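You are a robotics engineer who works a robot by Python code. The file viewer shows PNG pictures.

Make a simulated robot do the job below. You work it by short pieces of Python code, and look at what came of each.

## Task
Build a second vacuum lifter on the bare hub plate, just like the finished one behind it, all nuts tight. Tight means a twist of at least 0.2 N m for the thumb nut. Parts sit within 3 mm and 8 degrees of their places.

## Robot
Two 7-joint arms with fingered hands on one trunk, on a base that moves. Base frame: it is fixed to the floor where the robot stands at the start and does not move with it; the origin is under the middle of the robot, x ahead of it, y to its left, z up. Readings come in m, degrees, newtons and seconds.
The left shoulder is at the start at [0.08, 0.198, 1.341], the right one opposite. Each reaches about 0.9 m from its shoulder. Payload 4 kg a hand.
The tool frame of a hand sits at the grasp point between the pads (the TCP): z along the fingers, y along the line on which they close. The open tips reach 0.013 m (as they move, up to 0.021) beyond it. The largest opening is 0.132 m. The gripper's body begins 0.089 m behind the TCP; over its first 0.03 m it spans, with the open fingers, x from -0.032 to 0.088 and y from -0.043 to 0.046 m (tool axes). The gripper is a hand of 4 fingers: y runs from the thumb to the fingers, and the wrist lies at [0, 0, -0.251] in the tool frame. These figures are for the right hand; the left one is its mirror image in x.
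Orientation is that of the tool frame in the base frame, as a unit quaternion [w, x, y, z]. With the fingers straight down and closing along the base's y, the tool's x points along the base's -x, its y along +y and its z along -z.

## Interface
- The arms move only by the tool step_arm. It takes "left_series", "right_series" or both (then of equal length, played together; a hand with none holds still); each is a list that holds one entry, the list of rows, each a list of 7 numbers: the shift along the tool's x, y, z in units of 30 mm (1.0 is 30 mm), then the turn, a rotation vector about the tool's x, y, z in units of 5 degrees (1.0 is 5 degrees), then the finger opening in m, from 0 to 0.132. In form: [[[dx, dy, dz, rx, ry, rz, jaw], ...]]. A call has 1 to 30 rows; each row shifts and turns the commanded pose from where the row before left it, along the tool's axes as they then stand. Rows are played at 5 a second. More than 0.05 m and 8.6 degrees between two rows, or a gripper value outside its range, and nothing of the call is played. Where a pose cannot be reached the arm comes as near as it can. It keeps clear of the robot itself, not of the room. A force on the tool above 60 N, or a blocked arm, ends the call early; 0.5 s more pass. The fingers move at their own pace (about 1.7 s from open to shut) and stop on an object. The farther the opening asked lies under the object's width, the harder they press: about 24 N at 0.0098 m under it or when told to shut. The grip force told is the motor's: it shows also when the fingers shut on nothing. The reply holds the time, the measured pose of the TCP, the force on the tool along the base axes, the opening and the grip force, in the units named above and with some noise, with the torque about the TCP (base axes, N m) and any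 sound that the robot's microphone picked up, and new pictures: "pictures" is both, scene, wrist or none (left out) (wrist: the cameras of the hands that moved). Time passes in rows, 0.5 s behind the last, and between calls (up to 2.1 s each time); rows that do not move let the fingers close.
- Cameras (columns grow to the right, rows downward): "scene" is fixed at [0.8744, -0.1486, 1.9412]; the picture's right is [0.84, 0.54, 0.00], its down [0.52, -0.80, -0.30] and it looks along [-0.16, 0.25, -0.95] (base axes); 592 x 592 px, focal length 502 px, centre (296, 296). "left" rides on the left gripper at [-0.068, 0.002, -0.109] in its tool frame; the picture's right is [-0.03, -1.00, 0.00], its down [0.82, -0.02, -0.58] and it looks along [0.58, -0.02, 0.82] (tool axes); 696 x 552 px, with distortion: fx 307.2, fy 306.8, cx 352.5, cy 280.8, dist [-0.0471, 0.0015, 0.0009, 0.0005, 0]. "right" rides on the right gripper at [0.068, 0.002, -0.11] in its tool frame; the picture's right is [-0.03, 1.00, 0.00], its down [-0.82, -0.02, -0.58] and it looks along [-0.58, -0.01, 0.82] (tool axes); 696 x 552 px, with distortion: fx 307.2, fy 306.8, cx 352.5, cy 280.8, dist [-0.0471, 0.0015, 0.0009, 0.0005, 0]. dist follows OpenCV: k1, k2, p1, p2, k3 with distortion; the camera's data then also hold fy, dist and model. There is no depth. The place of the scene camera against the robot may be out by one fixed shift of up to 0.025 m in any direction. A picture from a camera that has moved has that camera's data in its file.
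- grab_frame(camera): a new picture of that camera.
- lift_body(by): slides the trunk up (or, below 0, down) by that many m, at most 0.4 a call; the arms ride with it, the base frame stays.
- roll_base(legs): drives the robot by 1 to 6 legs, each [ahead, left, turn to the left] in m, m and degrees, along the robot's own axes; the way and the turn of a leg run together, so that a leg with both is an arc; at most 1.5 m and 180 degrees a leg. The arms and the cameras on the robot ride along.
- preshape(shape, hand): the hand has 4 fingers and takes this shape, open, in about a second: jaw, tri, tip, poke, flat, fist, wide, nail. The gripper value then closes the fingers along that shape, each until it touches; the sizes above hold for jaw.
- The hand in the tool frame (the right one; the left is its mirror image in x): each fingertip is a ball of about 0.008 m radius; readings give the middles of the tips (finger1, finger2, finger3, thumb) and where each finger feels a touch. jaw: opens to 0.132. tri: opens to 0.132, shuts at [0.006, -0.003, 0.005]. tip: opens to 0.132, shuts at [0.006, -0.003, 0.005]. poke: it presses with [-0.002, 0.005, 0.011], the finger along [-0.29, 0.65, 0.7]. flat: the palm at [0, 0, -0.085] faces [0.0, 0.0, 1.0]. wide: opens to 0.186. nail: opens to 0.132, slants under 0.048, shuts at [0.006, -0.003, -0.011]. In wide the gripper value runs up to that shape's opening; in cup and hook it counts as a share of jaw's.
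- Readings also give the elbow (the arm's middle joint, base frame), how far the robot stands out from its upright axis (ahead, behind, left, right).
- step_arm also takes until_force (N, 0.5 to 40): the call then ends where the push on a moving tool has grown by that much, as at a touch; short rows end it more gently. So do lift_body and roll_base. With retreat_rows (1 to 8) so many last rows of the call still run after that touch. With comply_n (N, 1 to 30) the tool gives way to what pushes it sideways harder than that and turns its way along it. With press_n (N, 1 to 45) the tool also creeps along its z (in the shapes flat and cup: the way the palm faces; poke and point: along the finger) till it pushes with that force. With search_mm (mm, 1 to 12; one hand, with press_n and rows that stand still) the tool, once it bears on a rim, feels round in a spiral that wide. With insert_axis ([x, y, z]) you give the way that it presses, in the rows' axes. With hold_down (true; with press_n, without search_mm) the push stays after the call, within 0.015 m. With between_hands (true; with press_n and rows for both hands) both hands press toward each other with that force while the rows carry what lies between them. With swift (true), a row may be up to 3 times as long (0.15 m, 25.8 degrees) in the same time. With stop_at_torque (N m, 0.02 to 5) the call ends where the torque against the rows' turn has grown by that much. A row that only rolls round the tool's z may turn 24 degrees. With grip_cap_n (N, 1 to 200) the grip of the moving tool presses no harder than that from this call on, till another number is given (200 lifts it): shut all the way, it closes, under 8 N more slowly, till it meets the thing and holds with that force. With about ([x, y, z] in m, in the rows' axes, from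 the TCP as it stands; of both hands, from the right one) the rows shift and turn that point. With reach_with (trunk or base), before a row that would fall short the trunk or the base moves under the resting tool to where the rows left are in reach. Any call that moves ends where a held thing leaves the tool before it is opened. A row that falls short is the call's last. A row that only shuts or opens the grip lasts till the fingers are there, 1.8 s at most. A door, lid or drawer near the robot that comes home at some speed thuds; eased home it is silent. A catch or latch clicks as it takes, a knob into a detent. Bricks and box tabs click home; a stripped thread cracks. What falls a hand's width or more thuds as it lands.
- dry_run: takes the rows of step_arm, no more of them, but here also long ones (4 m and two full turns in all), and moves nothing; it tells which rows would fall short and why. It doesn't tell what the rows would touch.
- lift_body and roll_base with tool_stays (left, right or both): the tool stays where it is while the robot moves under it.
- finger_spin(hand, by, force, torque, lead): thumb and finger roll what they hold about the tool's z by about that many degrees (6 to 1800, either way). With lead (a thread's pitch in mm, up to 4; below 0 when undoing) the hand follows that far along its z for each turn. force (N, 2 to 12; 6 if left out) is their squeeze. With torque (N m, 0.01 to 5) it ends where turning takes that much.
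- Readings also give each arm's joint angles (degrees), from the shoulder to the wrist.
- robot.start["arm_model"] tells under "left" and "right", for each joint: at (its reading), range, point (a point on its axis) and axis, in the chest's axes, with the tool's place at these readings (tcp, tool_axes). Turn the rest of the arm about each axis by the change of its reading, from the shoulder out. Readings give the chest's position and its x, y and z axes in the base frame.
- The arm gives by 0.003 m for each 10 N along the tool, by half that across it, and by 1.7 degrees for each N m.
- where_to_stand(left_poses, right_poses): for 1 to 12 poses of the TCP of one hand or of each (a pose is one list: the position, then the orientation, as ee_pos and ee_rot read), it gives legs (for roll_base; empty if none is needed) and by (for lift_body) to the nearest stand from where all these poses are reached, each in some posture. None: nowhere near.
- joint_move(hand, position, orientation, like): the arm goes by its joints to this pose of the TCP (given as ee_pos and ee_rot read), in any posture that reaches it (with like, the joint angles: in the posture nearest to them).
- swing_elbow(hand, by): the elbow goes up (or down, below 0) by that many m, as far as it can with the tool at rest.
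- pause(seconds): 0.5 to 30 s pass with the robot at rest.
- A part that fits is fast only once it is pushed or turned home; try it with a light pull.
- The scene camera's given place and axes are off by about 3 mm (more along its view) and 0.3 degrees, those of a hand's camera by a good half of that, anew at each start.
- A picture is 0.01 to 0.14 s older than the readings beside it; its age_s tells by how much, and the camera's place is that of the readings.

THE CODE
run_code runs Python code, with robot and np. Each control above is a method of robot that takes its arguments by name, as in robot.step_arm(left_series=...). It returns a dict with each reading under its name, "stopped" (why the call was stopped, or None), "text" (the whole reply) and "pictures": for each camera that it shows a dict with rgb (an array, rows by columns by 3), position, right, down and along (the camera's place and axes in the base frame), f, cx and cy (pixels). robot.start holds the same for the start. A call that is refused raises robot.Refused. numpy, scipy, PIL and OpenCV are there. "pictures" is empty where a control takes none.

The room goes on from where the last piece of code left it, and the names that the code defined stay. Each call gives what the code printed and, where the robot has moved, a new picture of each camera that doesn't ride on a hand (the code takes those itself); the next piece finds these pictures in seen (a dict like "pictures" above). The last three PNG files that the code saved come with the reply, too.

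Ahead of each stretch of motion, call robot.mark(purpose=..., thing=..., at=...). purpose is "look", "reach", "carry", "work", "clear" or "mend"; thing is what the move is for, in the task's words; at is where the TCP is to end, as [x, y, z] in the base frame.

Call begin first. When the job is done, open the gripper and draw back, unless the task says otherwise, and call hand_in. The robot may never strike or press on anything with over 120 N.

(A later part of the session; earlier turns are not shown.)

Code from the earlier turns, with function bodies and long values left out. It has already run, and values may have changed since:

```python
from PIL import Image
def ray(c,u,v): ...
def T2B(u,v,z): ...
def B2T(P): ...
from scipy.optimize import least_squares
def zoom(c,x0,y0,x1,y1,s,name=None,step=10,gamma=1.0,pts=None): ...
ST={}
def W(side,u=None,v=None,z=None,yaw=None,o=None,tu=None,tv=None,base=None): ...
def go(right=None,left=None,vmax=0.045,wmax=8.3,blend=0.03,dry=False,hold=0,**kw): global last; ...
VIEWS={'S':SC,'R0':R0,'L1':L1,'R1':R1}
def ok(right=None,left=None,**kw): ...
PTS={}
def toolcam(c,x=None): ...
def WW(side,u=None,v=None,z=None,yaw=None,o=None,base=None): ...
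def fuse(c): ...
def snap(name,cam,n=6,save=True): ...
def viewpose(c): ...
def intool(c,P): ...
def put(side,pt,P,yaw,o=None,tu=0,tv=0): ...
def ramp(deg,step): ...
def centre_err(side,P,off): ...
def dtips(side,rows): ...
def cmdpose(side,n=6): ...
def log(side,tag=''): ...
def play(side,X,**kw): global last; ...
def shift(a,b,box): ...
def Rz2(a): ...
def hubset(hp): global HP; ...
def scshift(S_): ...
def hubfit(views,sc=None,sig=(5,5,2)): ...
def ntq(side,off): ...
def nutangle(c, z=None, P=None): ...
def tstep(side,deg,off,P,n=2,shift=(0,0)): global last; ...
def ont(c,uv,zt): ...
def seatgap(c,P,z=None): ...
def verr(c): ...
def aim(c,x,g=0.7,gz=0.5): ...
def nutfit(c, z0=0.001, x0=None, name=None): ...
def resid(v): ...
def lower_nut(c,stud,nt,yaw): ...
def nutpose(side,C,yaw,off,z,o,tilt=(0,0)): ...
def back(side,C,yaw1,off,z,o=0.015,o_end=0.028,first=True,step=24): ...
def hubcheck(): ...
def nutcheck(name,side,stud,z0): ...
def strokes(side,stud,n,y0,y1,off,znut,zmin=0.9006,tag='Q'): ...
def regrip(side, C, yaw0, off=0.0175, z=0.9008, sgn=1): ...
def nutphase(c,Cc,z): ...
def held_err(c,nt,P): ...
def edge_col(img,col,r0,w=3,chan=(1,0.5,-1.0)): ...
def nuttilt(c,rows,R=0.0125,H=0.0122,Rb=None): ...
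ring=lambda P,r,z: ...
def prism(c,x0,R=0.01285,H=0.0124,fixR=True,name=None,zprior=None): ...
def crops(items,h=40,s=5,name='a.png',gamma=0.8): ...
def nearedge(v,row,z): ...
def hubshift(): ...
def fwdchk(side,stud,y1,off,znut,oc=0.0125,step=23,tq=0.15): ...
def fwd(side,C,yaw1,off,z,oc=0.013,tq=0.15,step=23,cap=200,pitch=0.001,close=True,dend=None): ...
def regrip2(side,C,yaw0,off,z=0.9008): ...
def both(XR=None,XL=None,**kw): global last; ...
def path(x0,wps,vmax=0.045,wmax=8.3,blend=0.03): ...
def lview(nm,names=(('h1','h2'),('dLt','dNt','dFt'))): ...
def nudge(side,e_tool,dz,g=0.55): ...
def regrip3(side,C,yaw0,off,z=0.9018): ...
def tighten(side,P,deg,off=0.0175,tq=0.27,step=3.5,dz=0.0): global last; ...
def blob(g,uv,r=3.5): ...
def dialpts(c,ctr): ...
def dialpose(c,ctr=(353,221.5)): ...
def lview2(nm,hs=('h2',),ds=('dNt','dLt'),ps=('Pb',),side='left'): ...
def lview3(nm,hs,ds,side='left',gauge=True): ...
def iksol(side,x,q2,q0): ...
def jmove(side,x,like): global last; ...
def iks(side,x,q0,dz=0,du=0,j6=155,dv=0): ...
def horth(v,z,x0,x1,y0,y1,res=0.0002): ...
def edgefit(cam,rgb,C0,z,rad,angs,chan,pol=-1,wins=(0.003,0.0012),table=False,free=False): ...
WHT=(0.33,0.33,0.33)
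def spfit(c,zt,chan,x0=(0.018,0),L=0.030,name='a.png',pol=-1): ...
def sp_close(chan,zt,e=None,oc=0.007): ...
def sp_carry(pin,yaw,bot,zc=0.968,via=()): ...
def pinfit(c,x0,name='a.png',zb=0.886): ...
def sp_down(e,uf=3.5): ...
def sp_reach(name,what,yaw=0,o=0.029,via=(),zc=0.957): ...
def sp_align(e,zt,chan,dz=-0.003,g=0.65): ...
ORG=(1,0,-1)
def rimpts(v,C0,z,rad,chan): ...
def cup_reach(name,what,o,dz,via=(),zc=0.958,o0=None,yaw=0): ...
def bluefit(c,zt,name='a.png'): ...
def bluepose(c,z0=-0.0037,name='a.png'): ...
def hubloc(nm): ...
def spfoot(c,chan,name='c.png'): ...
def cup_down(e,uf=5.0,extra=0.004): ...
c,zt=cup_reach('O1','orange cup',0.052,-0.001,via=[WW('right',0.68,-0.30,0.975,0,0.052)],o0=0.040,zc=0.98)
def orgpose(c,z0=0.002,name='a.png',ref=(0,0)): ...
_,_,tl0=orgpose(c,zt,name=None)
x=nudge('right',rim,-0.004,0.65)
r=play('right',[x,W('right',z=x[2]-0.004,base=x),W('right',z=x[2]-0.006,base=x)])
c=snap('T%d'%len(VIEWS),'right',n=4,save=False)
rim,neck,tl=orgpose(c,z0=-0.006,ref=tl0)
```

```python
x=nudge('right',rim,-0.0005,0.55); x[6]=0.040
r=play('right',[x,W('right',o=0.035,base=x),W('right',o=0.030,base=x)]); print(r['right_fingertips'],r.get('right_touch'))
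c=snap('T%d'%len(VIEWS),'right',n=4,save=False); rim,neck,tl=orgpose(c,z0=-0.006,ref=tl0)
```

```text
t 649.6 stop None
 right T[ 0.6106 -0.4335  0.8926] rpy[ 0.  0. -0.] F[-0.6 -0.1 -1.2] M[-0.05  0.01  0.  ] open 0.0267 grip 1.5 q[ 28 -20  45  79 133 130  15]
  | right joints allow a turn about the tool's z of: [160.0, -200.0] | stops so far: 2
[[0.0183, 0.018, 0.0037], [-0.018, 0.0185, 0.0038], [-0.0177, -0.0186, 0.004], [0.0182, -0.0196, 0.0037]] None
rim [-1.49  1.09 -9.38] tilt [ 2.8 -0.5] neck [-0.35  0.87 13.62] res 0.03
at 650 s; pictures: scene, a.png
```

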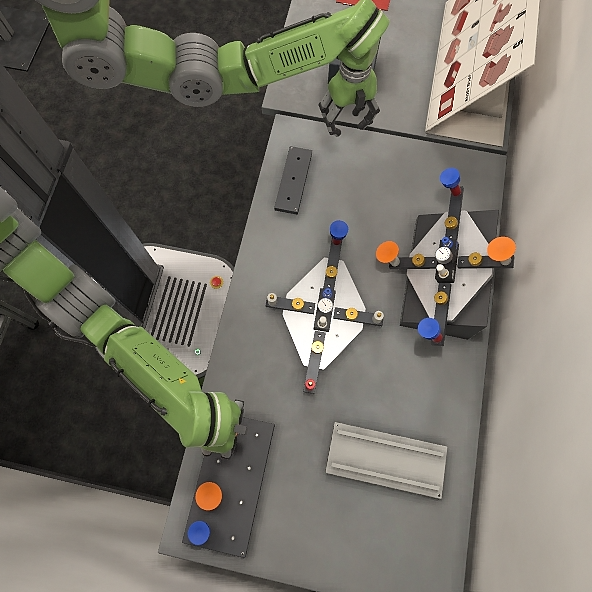

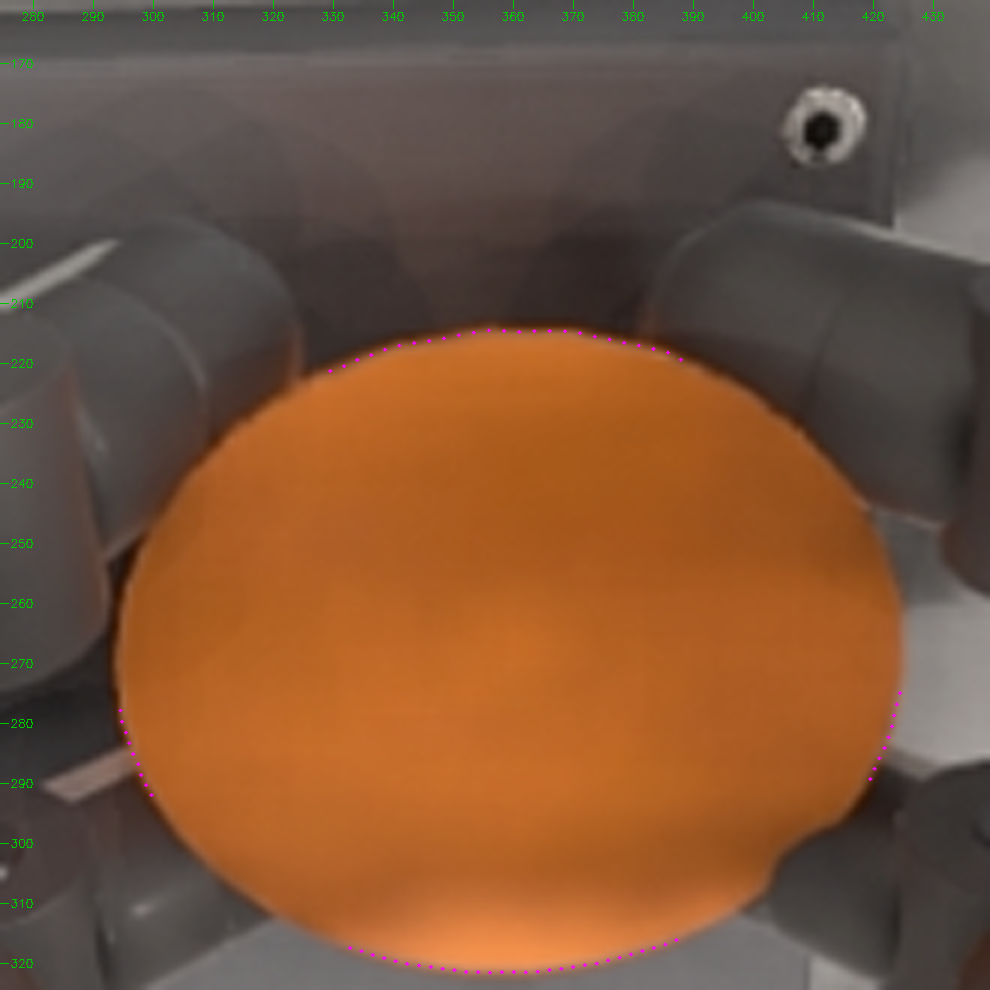

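```python
robot.mark(purpose='carry',thing='orange cup onto the far arm pin',at=T2B(PTS['pF'][0],PTS['pF'][1],0.93).tolist())
x0=ST['right'].copy()
r=play('right',[W('right',z=x0[2]+dz) for dz in (0.0015,0.004,0.007,0.011,0.016)]); print(r['right_fingertips'],r.get('right_touch'))
c=snap('T%d'%len(VIEWS),'right',n=4,save=False); rim,neck,tl=orgpose(c,z0=-0.009,ref=tl0)
```

```text
t 650.4 stop stopped in row 1 (right hand): the held thing left the tool; the commanded pose is now the measured one
 right T[ 0.6105 -0.4337  0.8931] rpy[ 0.  0. -0.] F[0.6 0.3 0.7] M[-0.01  0.01 -0.02] open 0.0294 grip 0.0 q[ 28 -20  45  79 133 130  15]
  | right joints allow a turn about the tool's z of: [160.0, -200.0] | stops so far: 2 | stopped in row 1 (right hand): the held thing left the tool; the commanded pose is now the measured one
[[0.0186, 0.0226, 0.0054], [-0.0177, 0.0234, 0.0049], [-0.0184, -0.0234, 0.0049], [0.0182, -0.0234, 0.0044]] None
rim [-0.7   0.95 -5.87] tilt [0.2 0.1] neck [-0.62  0.97 17.13] res 0.03
at 650 s; pictures: scene, a.png
```

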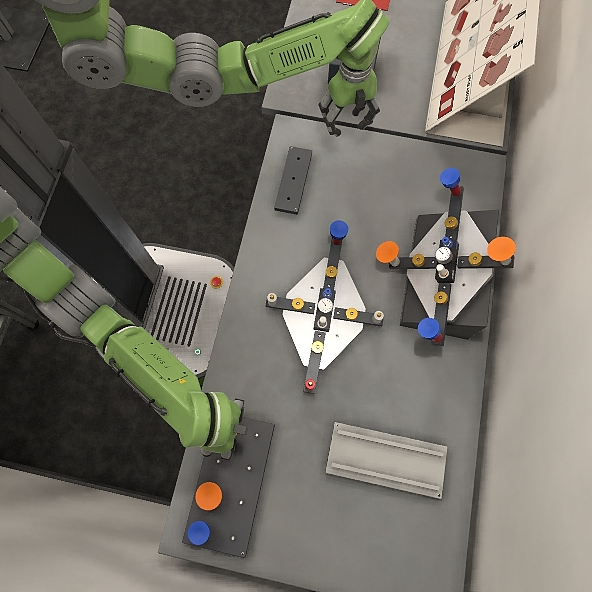

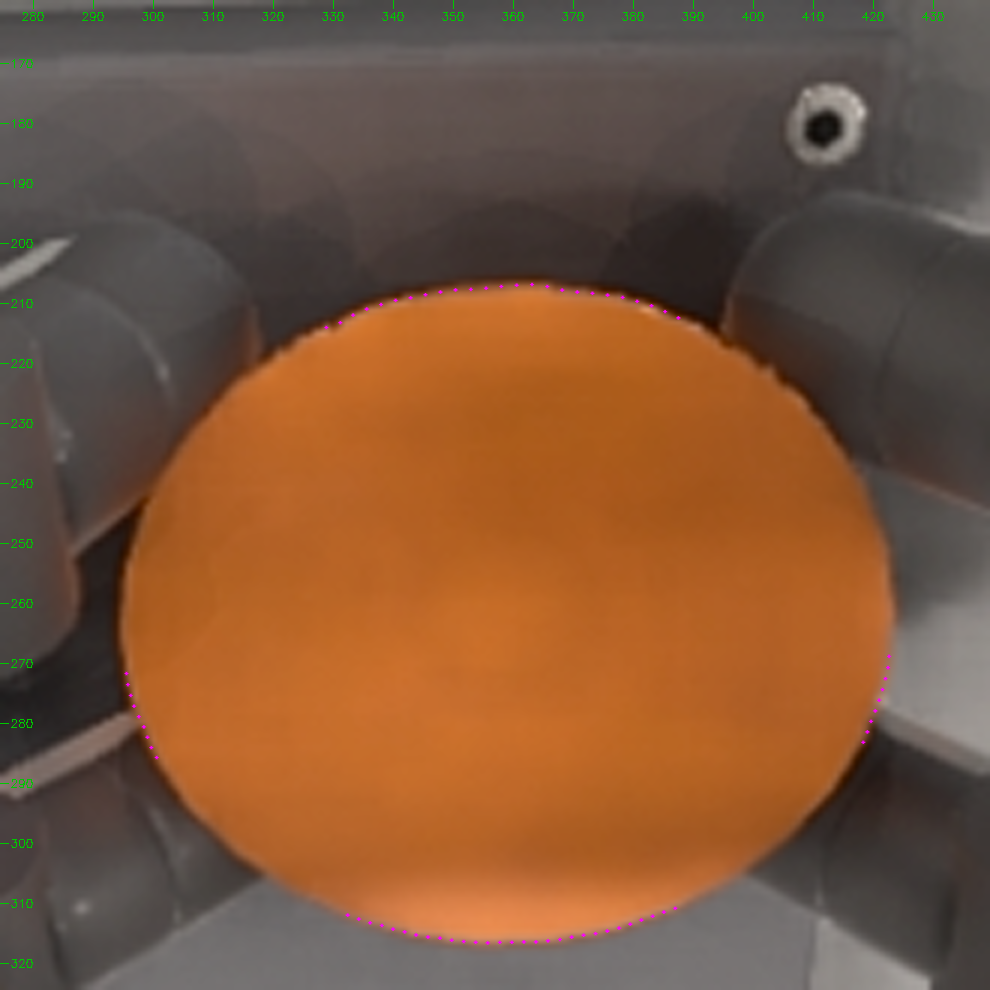

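```python
ST['right'][6]=0.030; x0=ST['right'].copy(); x=nudge('right',rim,0.0015,0.5)
r=play('right',[x]+[W('right',z=x0[2]+dz,base=x) for dz in (0.003,0.005,0.008,0.012,0.017)]); print(r['right_fingertips'],r.get('right_touch'))
c=snap('T%d'%len(VIEWS),'right',n=4,save=False); rim,neck,tl=orgpose(c,z0=-0.003,ref=tl0)
```

```text
t 651.9 stop None
 right T[ 0.6123 -0.4326  0.9103] rpy[ 0.1 -0.  -0. ] F[-0.3  0.1  0.4] M[-0.01  0.    0.01] open 0.0295 grip 0.0 q[ 28 -21  48  79 131 134  13]
  | right joints allow a turn about the tool's z of: [170.0, -200.0] | stops so far: 2
[[0.0186, 0.0226, 0.0054], [-0.0177, 0.0234, 0.0049], [-0.0184, -0.0234, 0.0049], [0.0182, -0.0234, 0.0044]] None
rim [-0.95  0.63 -4.52] tilt [ 0.5 -2. ] neck [-0.77 -0.18 18.48] res 0.05
at 652 s; pictures: scene, a.png
```

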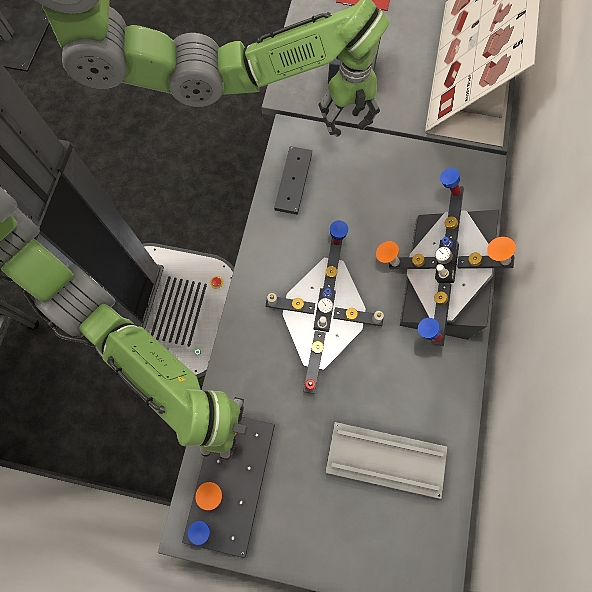

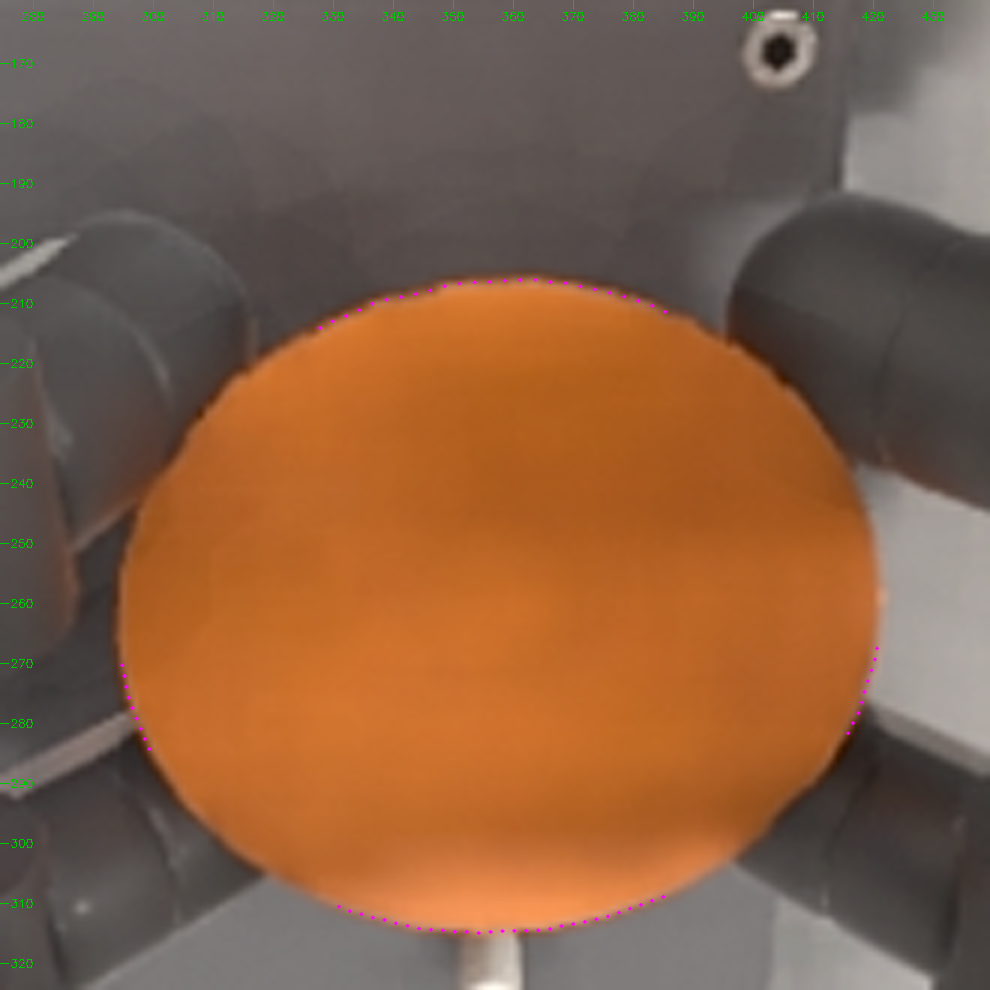

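```python
def cradle_carry(pin,neck,zc=0.966,via=(),vmax=0.022):
    xh=put('right',neck,PTS[pin]+[0,0,0.005],0)
    wp=[WW('right',z=zc)]+list(via)+[WW('right',z=zc,base=xh),xh]
    if ok(right=wp,vmax=vmax,blend=0.025):
        r=go(right=wp,vmax=vmax,blend=0.025); log('right'); print(r['right_fingertips'],r.get('right_touch'))
    c=snap('T%d'%len(VIEWS),'right',n=4,save=False); Image.fromarray(c['rgb']).save('b.png'); return c
c=cradle_carry('pF',neck); rim,neck,tl=orgpose(c,z0=-0.0045,ref=tl0)
hubloc(list(VIEWS)[-1]); Pt,t=spfoot(c,WHT); print(PTS['pF'],(intool(c,PTS['pF'])*1000).round(2)); e=t-neck; print('pin - neck',(e*1000).round(2))
```

```text
22 ['every row is in reach']
t 657.5 stop None
 right T[ 0.8667 -0.1472  0.9479] rpy[ 0.  0. -0.] F[-0.5  1.4  0.5] M[-0.03  0.   -0.02] open 0.0295 grip 0.1 q[-12  42  12  42 140 118  62]
  | right joints allow a turn about the tool's z of: [110.0, -240.0] | stops so far: 2
  err mm right [-0.   0.3 -0.1] rows 22
   meas-cmd  [ 0.2  0.2 -0.1]
[[0.0186, 0.0226, 0.0054], [-0.0177, 0.0234, 0.0049], [-0.0184, -0.0234, 0.0049], [0.0182, -0.0234, 0.0044]] None
rim [-1.1   0.68 -4.42] tilt [ 0.7 -1.8] neck [-0.82 -0.07 18.58] res 0.04
T164 h1 [242.1  48.3] [ 0.7916 -0.1994] d 3.4 rms 0.03 good 1.00
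T164 dFt [340.9  23.4] [ 0.7846 -0.1518] d 3.7 rms 0.08 good 1.00
T164 sFt [344.6  96.6] [ 0.8123 -0.151 ] d 4.2 rms 0.06 good 0.92
T164 dv [ 0.04  0.18 -1.01  0.03 -0.02  0.04] {'h1': [-0.1, -0.1], 'dFt': [0.5, -0.1], 'sFt': [-0.3, 0.6]}
spacer foot [ 0.8676 -0.1483  0.886 ] res 0.07 pin top in tool [-1.11 -1.03 24.37]
[ 0.86750301 -0.14762267  0.9245    ] [-1.06 -0.35 24.37]
pin - neck [-0.29 -0.96  5.79]
at 658 s; pictures: scene, b.png, a.png, c.png
```

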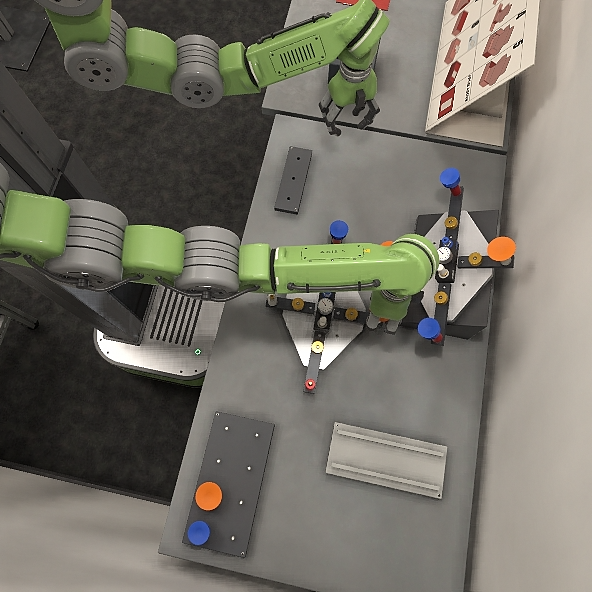

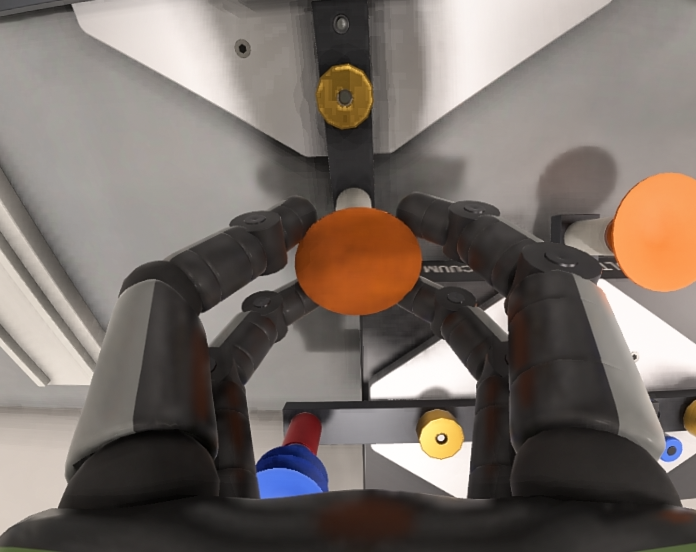

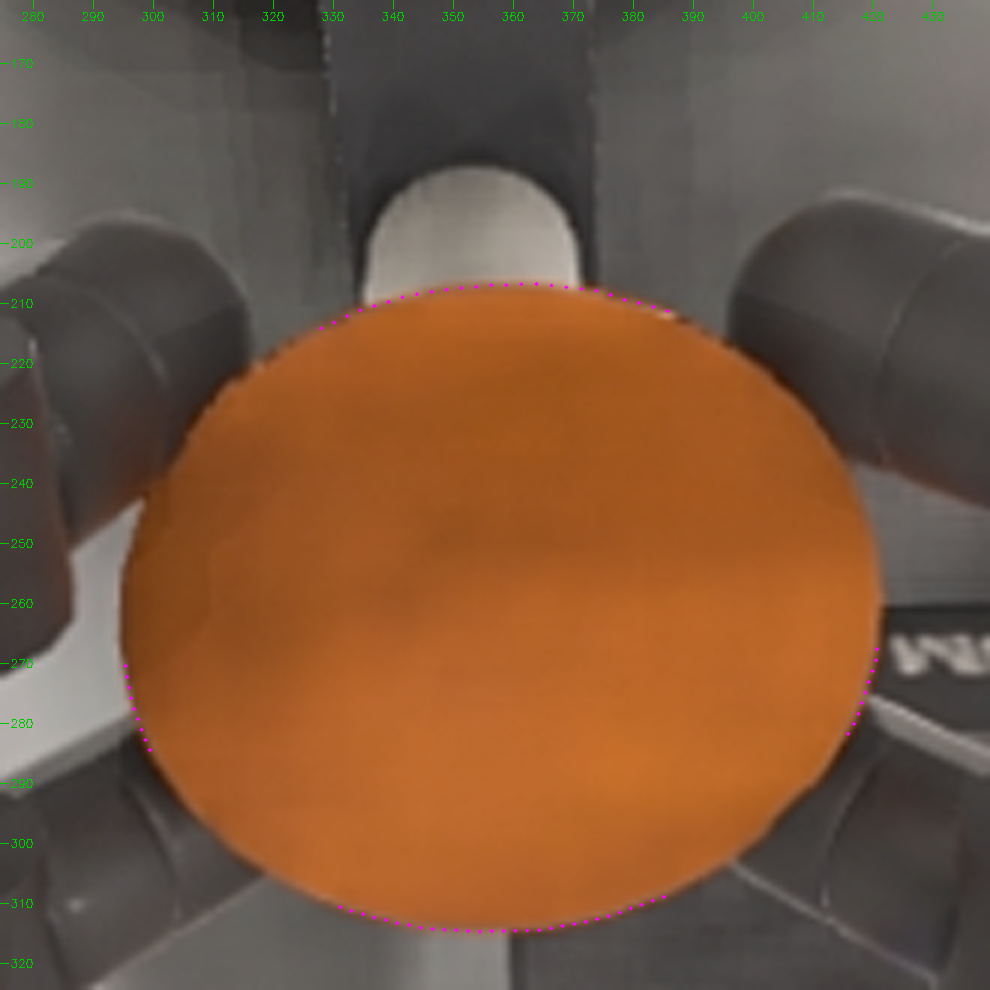

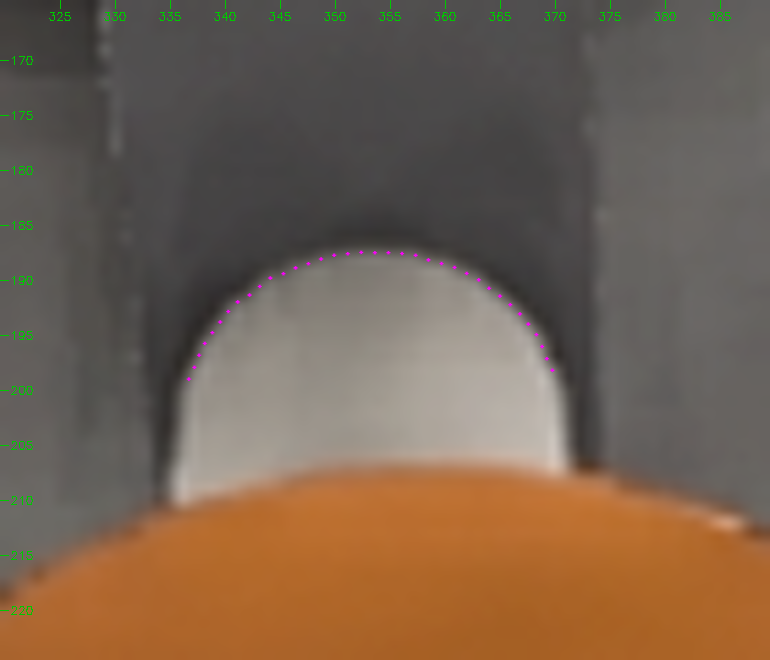

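```python
def cr_check(pin,z0):
    c=snap('T%d'%len(VIEWS),'right',n=4,save=False); Image.fromarray(c['rgb']).save('b.png'); rim,neck,tl=orgpose(c,z0=z0,ref=tl0); hubloc(list(VIEWS)[-1]); Pt,t=spfoot(c,WHT,name=None)
    e=(t*0.6+intool(c,PTS[pin])*0.4)-neck; p_,Rt=viewpose(c); print('pin - neck',(e*1000).round(2),'rim z %.4f'%B2T(p_+Rt@rim)[2]); return e,rim
e=np.array([-0.00027,-0.00068,0.0058])
r=play('right',[nudge('right',e,-0.002,0.7),nudge('right',e,-0.0035,0.7)]); e,rim=cr_check('pF',-0.0044)
```

```text
t 658.3 stop None
 right T[ 0.8664 -0.1476  0.9433] rpy[ 0.  0. -0.] F[-0.2  1.1  0.2] M[ 0.02 -0.01  0.03] open 0.0295 grip 0.0 q[-12  43  11  42 141 117  63]
  | right joints allow a turn about the tool's z of: [110.0, -240.0] | stops so far: 2
rim [-1.08  0.68 -4.46] tilt [ 0.5 -2. ] neck [-0.88 -0.13 18.54] res 0.03
T165 h1 [239.   46.2] [ 0.791  -0.1997] d 3.4 rms 0.04 good 1.00
T165 dFt [340.9  19.7] [ 0.784  -0.1522] d 3.6 rms 0.03 good 0.92
T165 sFt [344.4  95.9] [ 0.8117 -0.1515] d 4.0 rms 0.06 good 1.00
T165 dv [ 0.43  0.71 -0.84  0.01 -0.03  0.05] {'h1': [-0.1, -0.2], 'dFt': [0.5, 0.2], 'sFt': [-0.1, 0.5]}
spacer foot [ 0.8674 -0.1485  0.886 ] res 0.04 pin top in tool [-0.27 -1.06 19.07]
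pin - neck [ 0.56 -0.59  0.52] rim z 0.9480
at 658 s; pictures: scene, b.png, a.png
```

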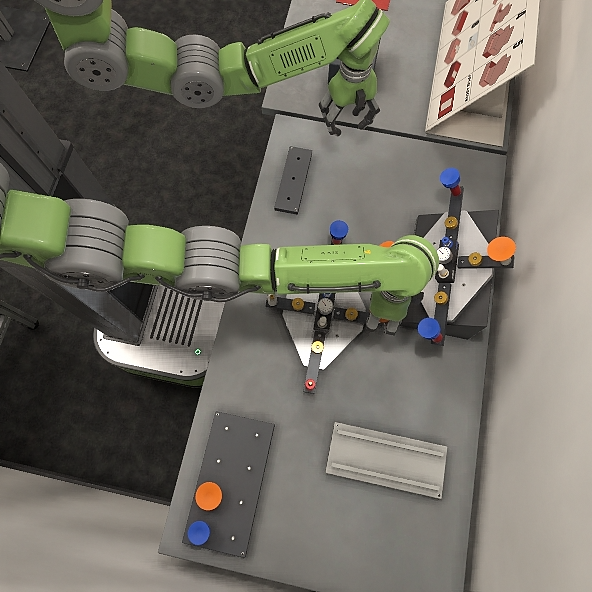

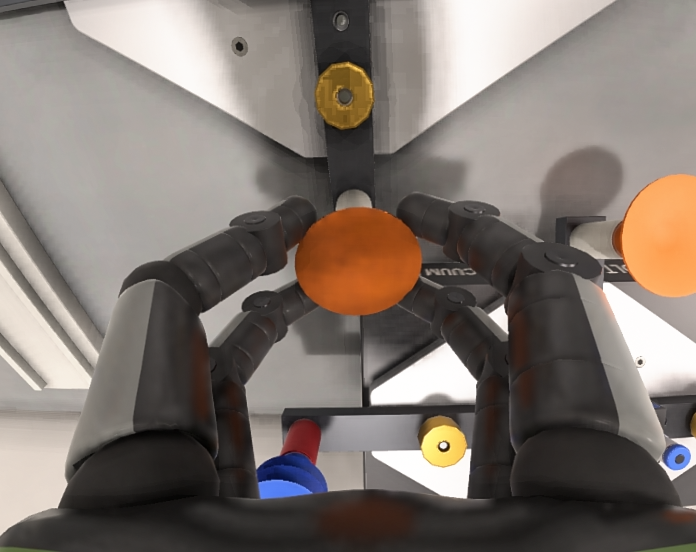

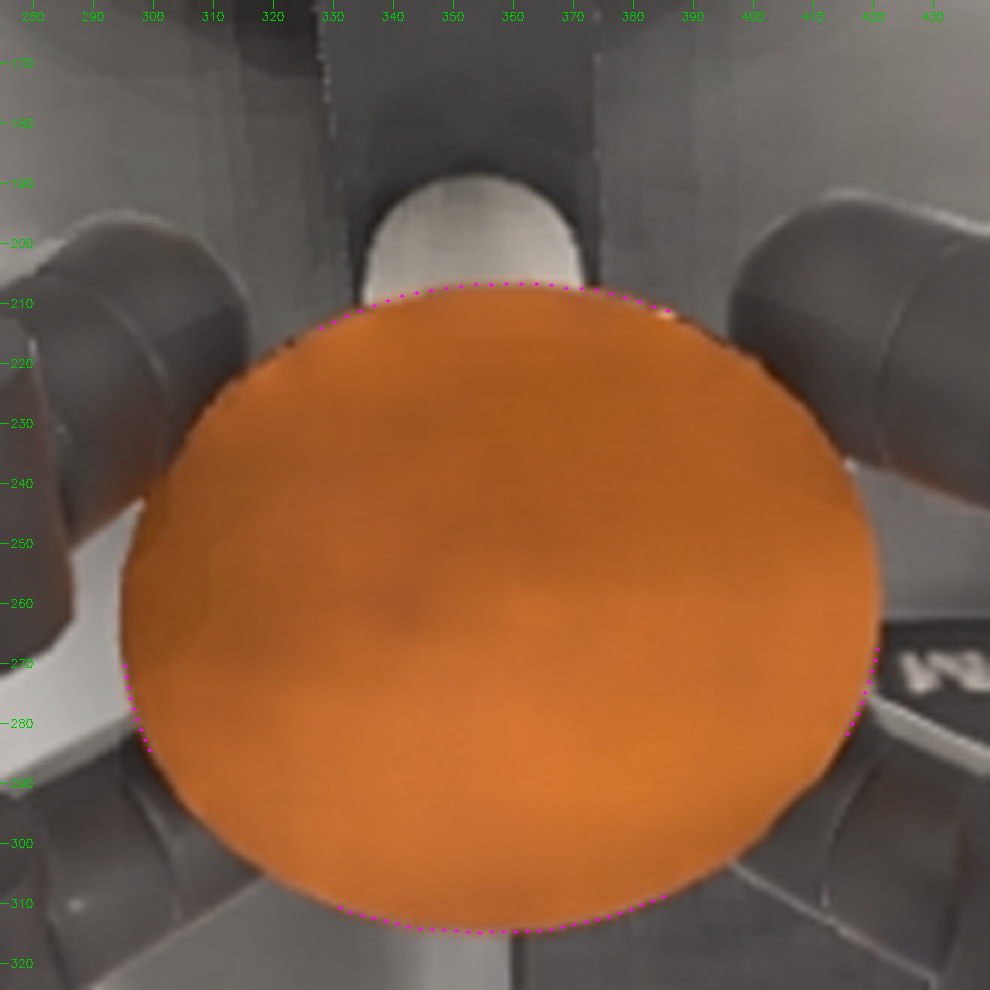

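```python
x=nudge('right',e,0,0.75)
r=play('right',[x,W('right',z=x[2]-0.001,base=x),W('right',z=x[2]-0.0025,base=x),W('right',z=x[2]-0.004,base=x)]); e,rim=cr_check('pF',-0.005)
```

```text
t 659.4 stop None
 right T[ 0.8661 -0.1482  0.9394] rpy[ 0.   0.1 -0. ] F[-0.9  0.5  0. ] M[ 0.01  0.01 -0.04] open 0.0295 grip 0.1 q[-12  43  10  42 141 116  63]
  | right joints allow a turn about the tool's z of: [110.0, -240.0] | stops so far: 2
rim [-1.24  0.68 -4.41] tilt [ 0.  -1.9] neck [-1.22 -0.07 18.59] res 0.04
T166 h1 [237.9  48.3] [ 0.7911 -0.1996] d 3.4 rms 0.03 good 1.00
T166 dFt [341.9  21.6] [ 0.7841 -0.152 ] d 3.5 rms 0.03 good 0.88
T166 sFt [345.5  99.4] [ 0.812  -0.1512] d 4.1 rms 0.03 good 1.00
T166 dv [ 0.22  0.36 -0.64  0.01 -0.02  0.03] {'h1': [-0.1, -0.1], 'dFt': [0.4, 0.1], 'sFt': [-0.1, 0.3]}
spacer foot [ 0.8677 -0.1483  0.886 ] res 0.04 pin top in tool [-1.53 -0.31 15.65]
pin - neck [-0.24  0.04 -2.94] rim z 0.9446
at 659 s; pictures: scene, b.png, a.png
```

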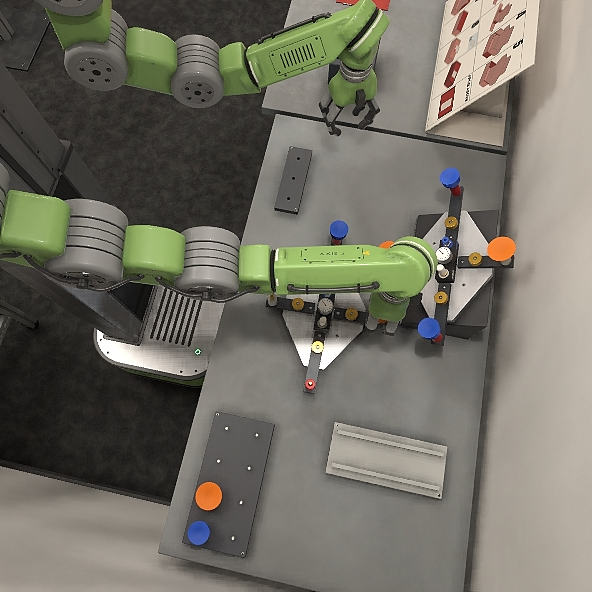

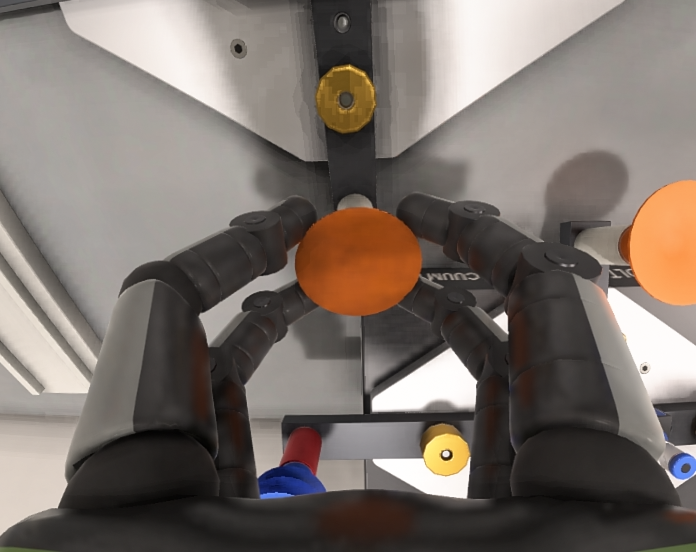

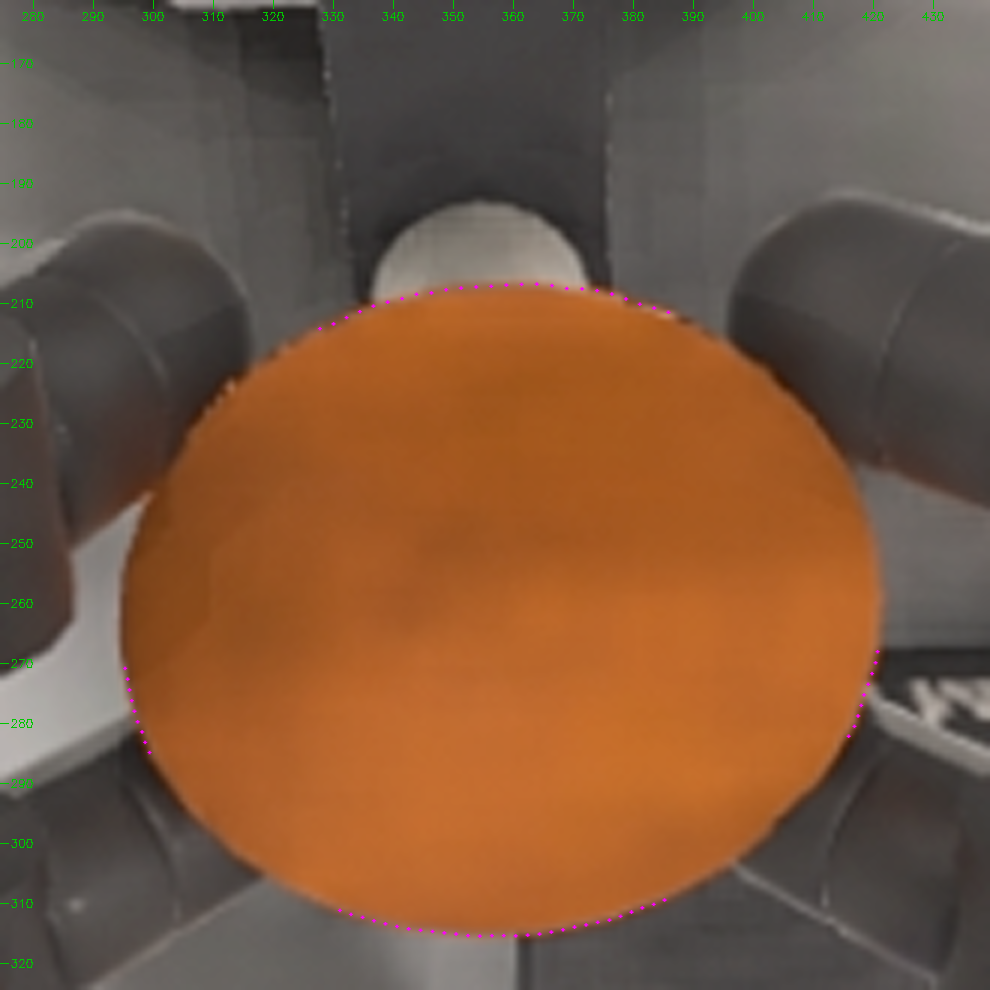

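```python
x=ST['right'].copy()
r=play('right',[W('right',z=x[2]-d) for d in (0.002,0.004,0.006,0.008,0.0095)]); e,rim=cr_check('pF',-0.008)
```

```text
t 660.8 stop None
 right T[ 0.8678 -0.1485  0.9313] rpy[ 0.  0. -0.] F[ 0.5 -0.2  0.3] M[ 0.02 -0.01 -0.04] open 0.0295 grip 0.1 q[-12  43   9  41 142 114  64]
  | right joints allow a turn about the tool's z of: [100.0, -240.0] | stops so far: 2
rim [-1.36  0.13 -7.31] tilt [0.2 0.6] neck [-1.27  0.36 15.69] res 0.04
T167 h1 [232.7  46.4] [ 0.7916 -0.1998] d 3.5 rms 0.05 good 1.00
T167 dFt [342.5  17.9] [ 0.7846 -0.1521] d 3.7 rms 0.05 good 1.00
T167 sFt [346.2 100.5] [ 0.8126 -0.1515] d 4.1 rms 0.06 good 1.00
T167 dv [ 0.39 -0.15 -0.78  0.02 -0.01  0.03] {'h1': [-0.1, -0.1], 'dFt': [0.3, 0.1], 'sFt': [-0.1, 0.2]}
spacer foot [ 0.8678 -0.1483  0.886 ] res 0.06 pin top in tool [-1.39  0.16  7.14]
pin - neck [-0.    0.09 -8.54] rim z 0.9390
at 661 s; pictures: scene, b.png, a.png
```

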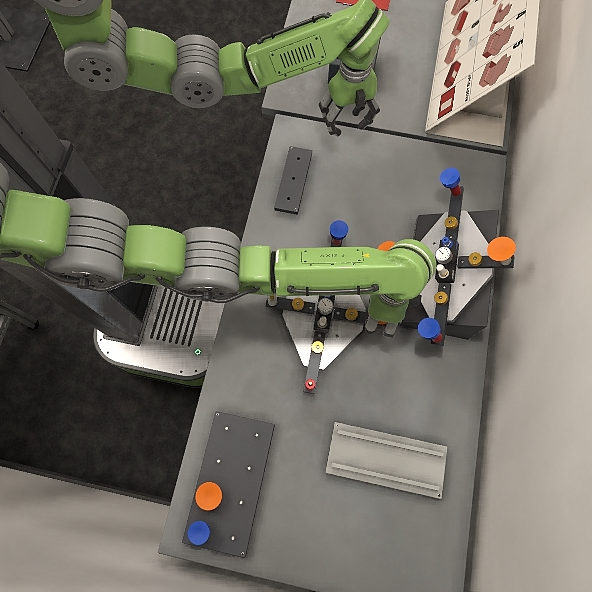

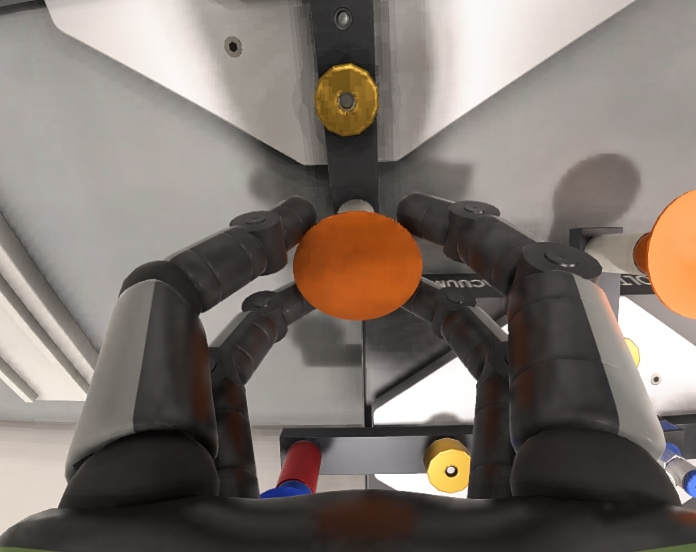

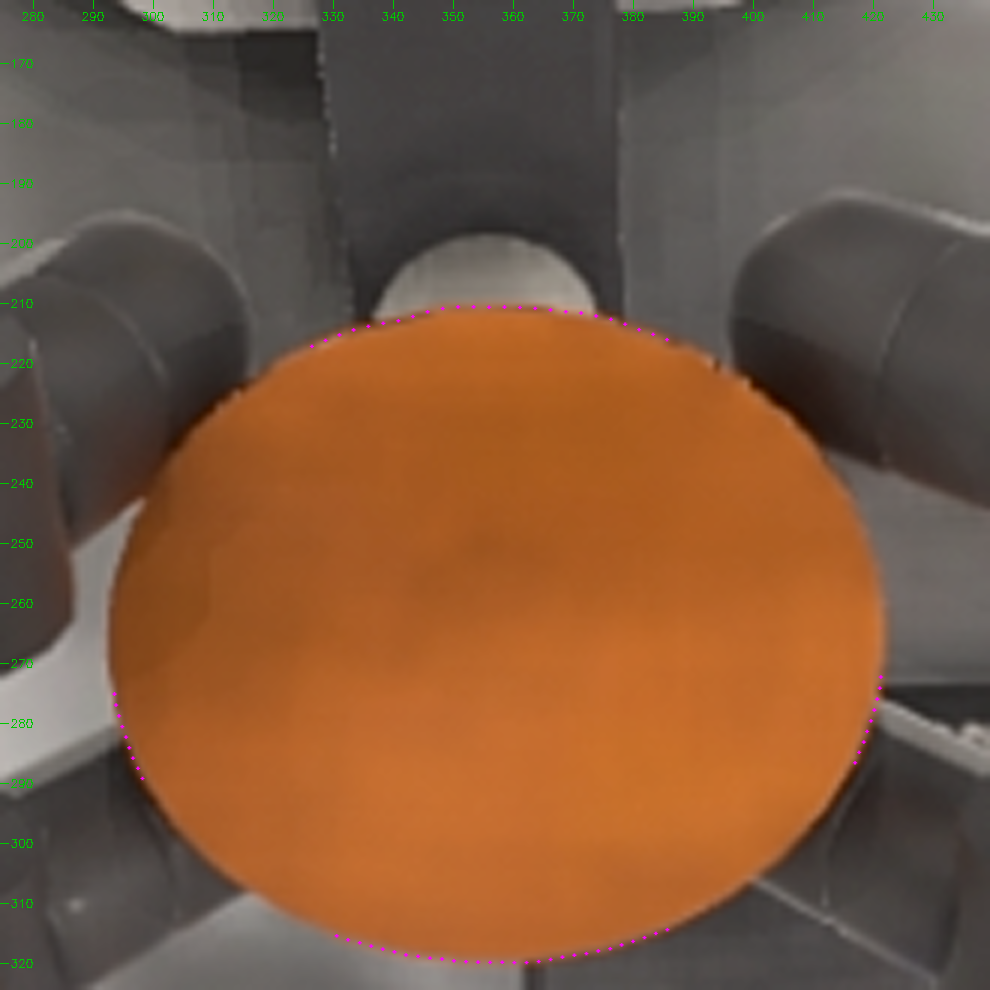

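```python
def cup_press(rimz,uf=8.0):
    x=nudge('right',rim,0,0.5)
    robot.mark(purpose='work',thing='press the orange cup home',at=T2B(x[0],x[1],rimz+0.011).tolist())
    zt_=rimz+0.019
    X=[W('right',o=0.050,base=x),W('right',o=0.050,base=x),W('right',z=x[2]+0.008,o=0.050,base=x),W('right',z=zt_-0.006,o=0.050,base=x),W('right',z=zt_,o=0.050,base=x),W('right',z=zt_,o=0.004,base=x),W('right',z=zt_,o=0.004,base=x)]
    r=play('right',X); print(r['right_fingertips'])
    if r['stopped']: return
    r=play('right',[W('right',z=zt_-d) for d in np.arange(0.002,0.0181,0.002)],until_force=uf); print(r.get('right_touch'))
    c=snap('T%d'%len(VIEWS),'right',n=4,save=False); Image.fromarray(c['rgb']).save('b.png'); print('tcp',B2T(viewpose(c)[0]).round(4))
cup_press(0.939)
```

```text
t 664.9 stop None
 right T[ 0.867  -0.1471  0.9573] rpy[ 0.  0. -0.] F[-0.3 -0.1 -0.4] M[-0.04 -0.01  0.  ] open 0.0044 grip 0.0 q[-12  42  13  43 139 120  61]
  | right joints allow a turn about the tool's z of: [110.0, -240.0] | stops so far: 2
[[0.0173, 0.0066, 0.0038], [-0.0179, 0.0076, 0.0034], [-0.0181, -0.0076, 0.0037], [0.0178, -0.0088, 0.0041]]
t 666.9 stop stopped in row 7 (right hand): the force on the tool changed by as much as was asked; the commanded pose now lies on the row's line, as far along as the tool got
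 right T[ 0.868  -0.1474  0.9516] rpy[ 0.  0. -0.] F[ 0.7 -0.4  2.5] M[-0.05 -0.05  0.01] open 0.0044 grip 0.0 q[-12  43  12  42 140 118  62]
  | right joints allow a turn about the tool's z of: [110.0, -240.0] | heard: snap | stops so far: 2 | stopped in row 7 (right hand): the force on the tool changed by as much as was asked; the commanded pose now lies on the row's line, as far along as the tool got
[[0.0198, 0.0086, 0.0134], [-0.0171, 0.0073, 0.0138], [-0.0181, -0.0079, 0.014], None]
tcp [ 0.8676 -0.148   0.9511]
at 667 s; pictures: scene, b.png
```

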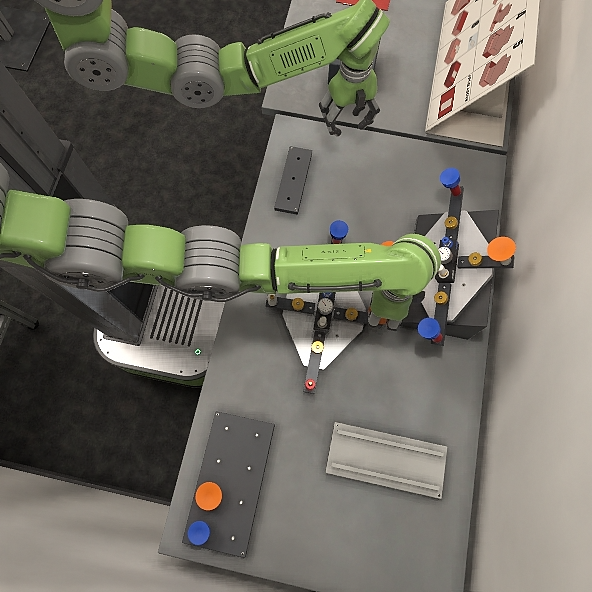

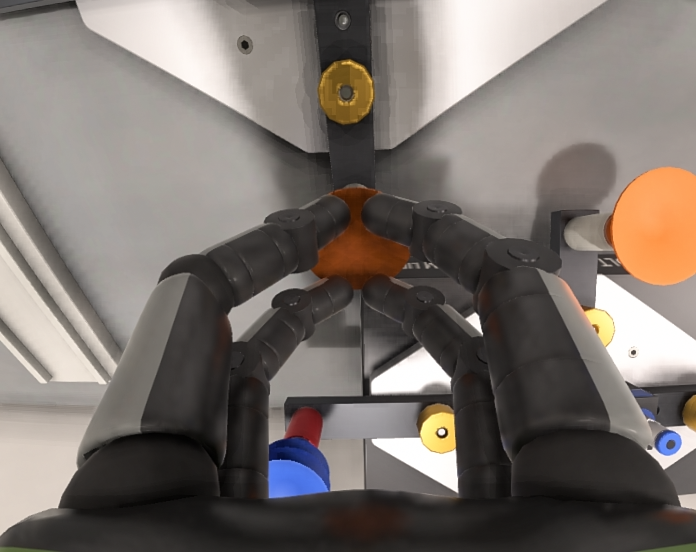

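```python
S_=PTS['B4']; xg=WW('right',S_[0]+0.0005,S_[1]+0.0005,S_[2]-0.004+0.0045,0,0.039)
robot.mark(purpose='reach',thing='second blue cup',at=T2B(*xg[:3]).tolist())
x1=WW('right',z=0.960)
XR=[x1]+path(x1,[WW('right',u=0.85,v=-0.17,z=0.975,o=0.012),WW('right',z=0.958,base=xg),WW('right',z=xg[2]+0.02,base=xg)],vmax=0.04,blend=0.025)+[WW('right',z=xg[2]+0.009,base=xg),WW('right',z=xg[2]+0.003,base=xg),xg]
both(XR,None,dry=True); r=both(XR,None); log('right'); c=snap('T%d'%len(VIEWS),'right',n=4,save=False); Image.fromarray(c['rgb']).save('b.png')
zt=intool(c,S_)[2]; rim,neck=bluepose(c,z0=zt)
```

```text
20 ['every row is in reach']
t 671.7 stop None
 right T[ 0.6101 -0.6262  0.9107] rpy[ 0.1 -0.  -0. ] F[-0.3  0.4  1.2] M[0.02 0.   0.03] open 0.0389 grip 0.1 q[ 50   8  34  60 134 129  -6]
  | right joints allow a turn about the tool's z of: [180.0, -170.0] | stops so far: 2
   meas-cmd  [-0.  -0.3 -0. ]
rim [0.44 0.19 0.29] fold [ 0.39  0.24 16.29] neck [ 0.32  0.29 34.29] res 0.04 0.03
at 672 s; pictures: scene, b.png, a.png
```

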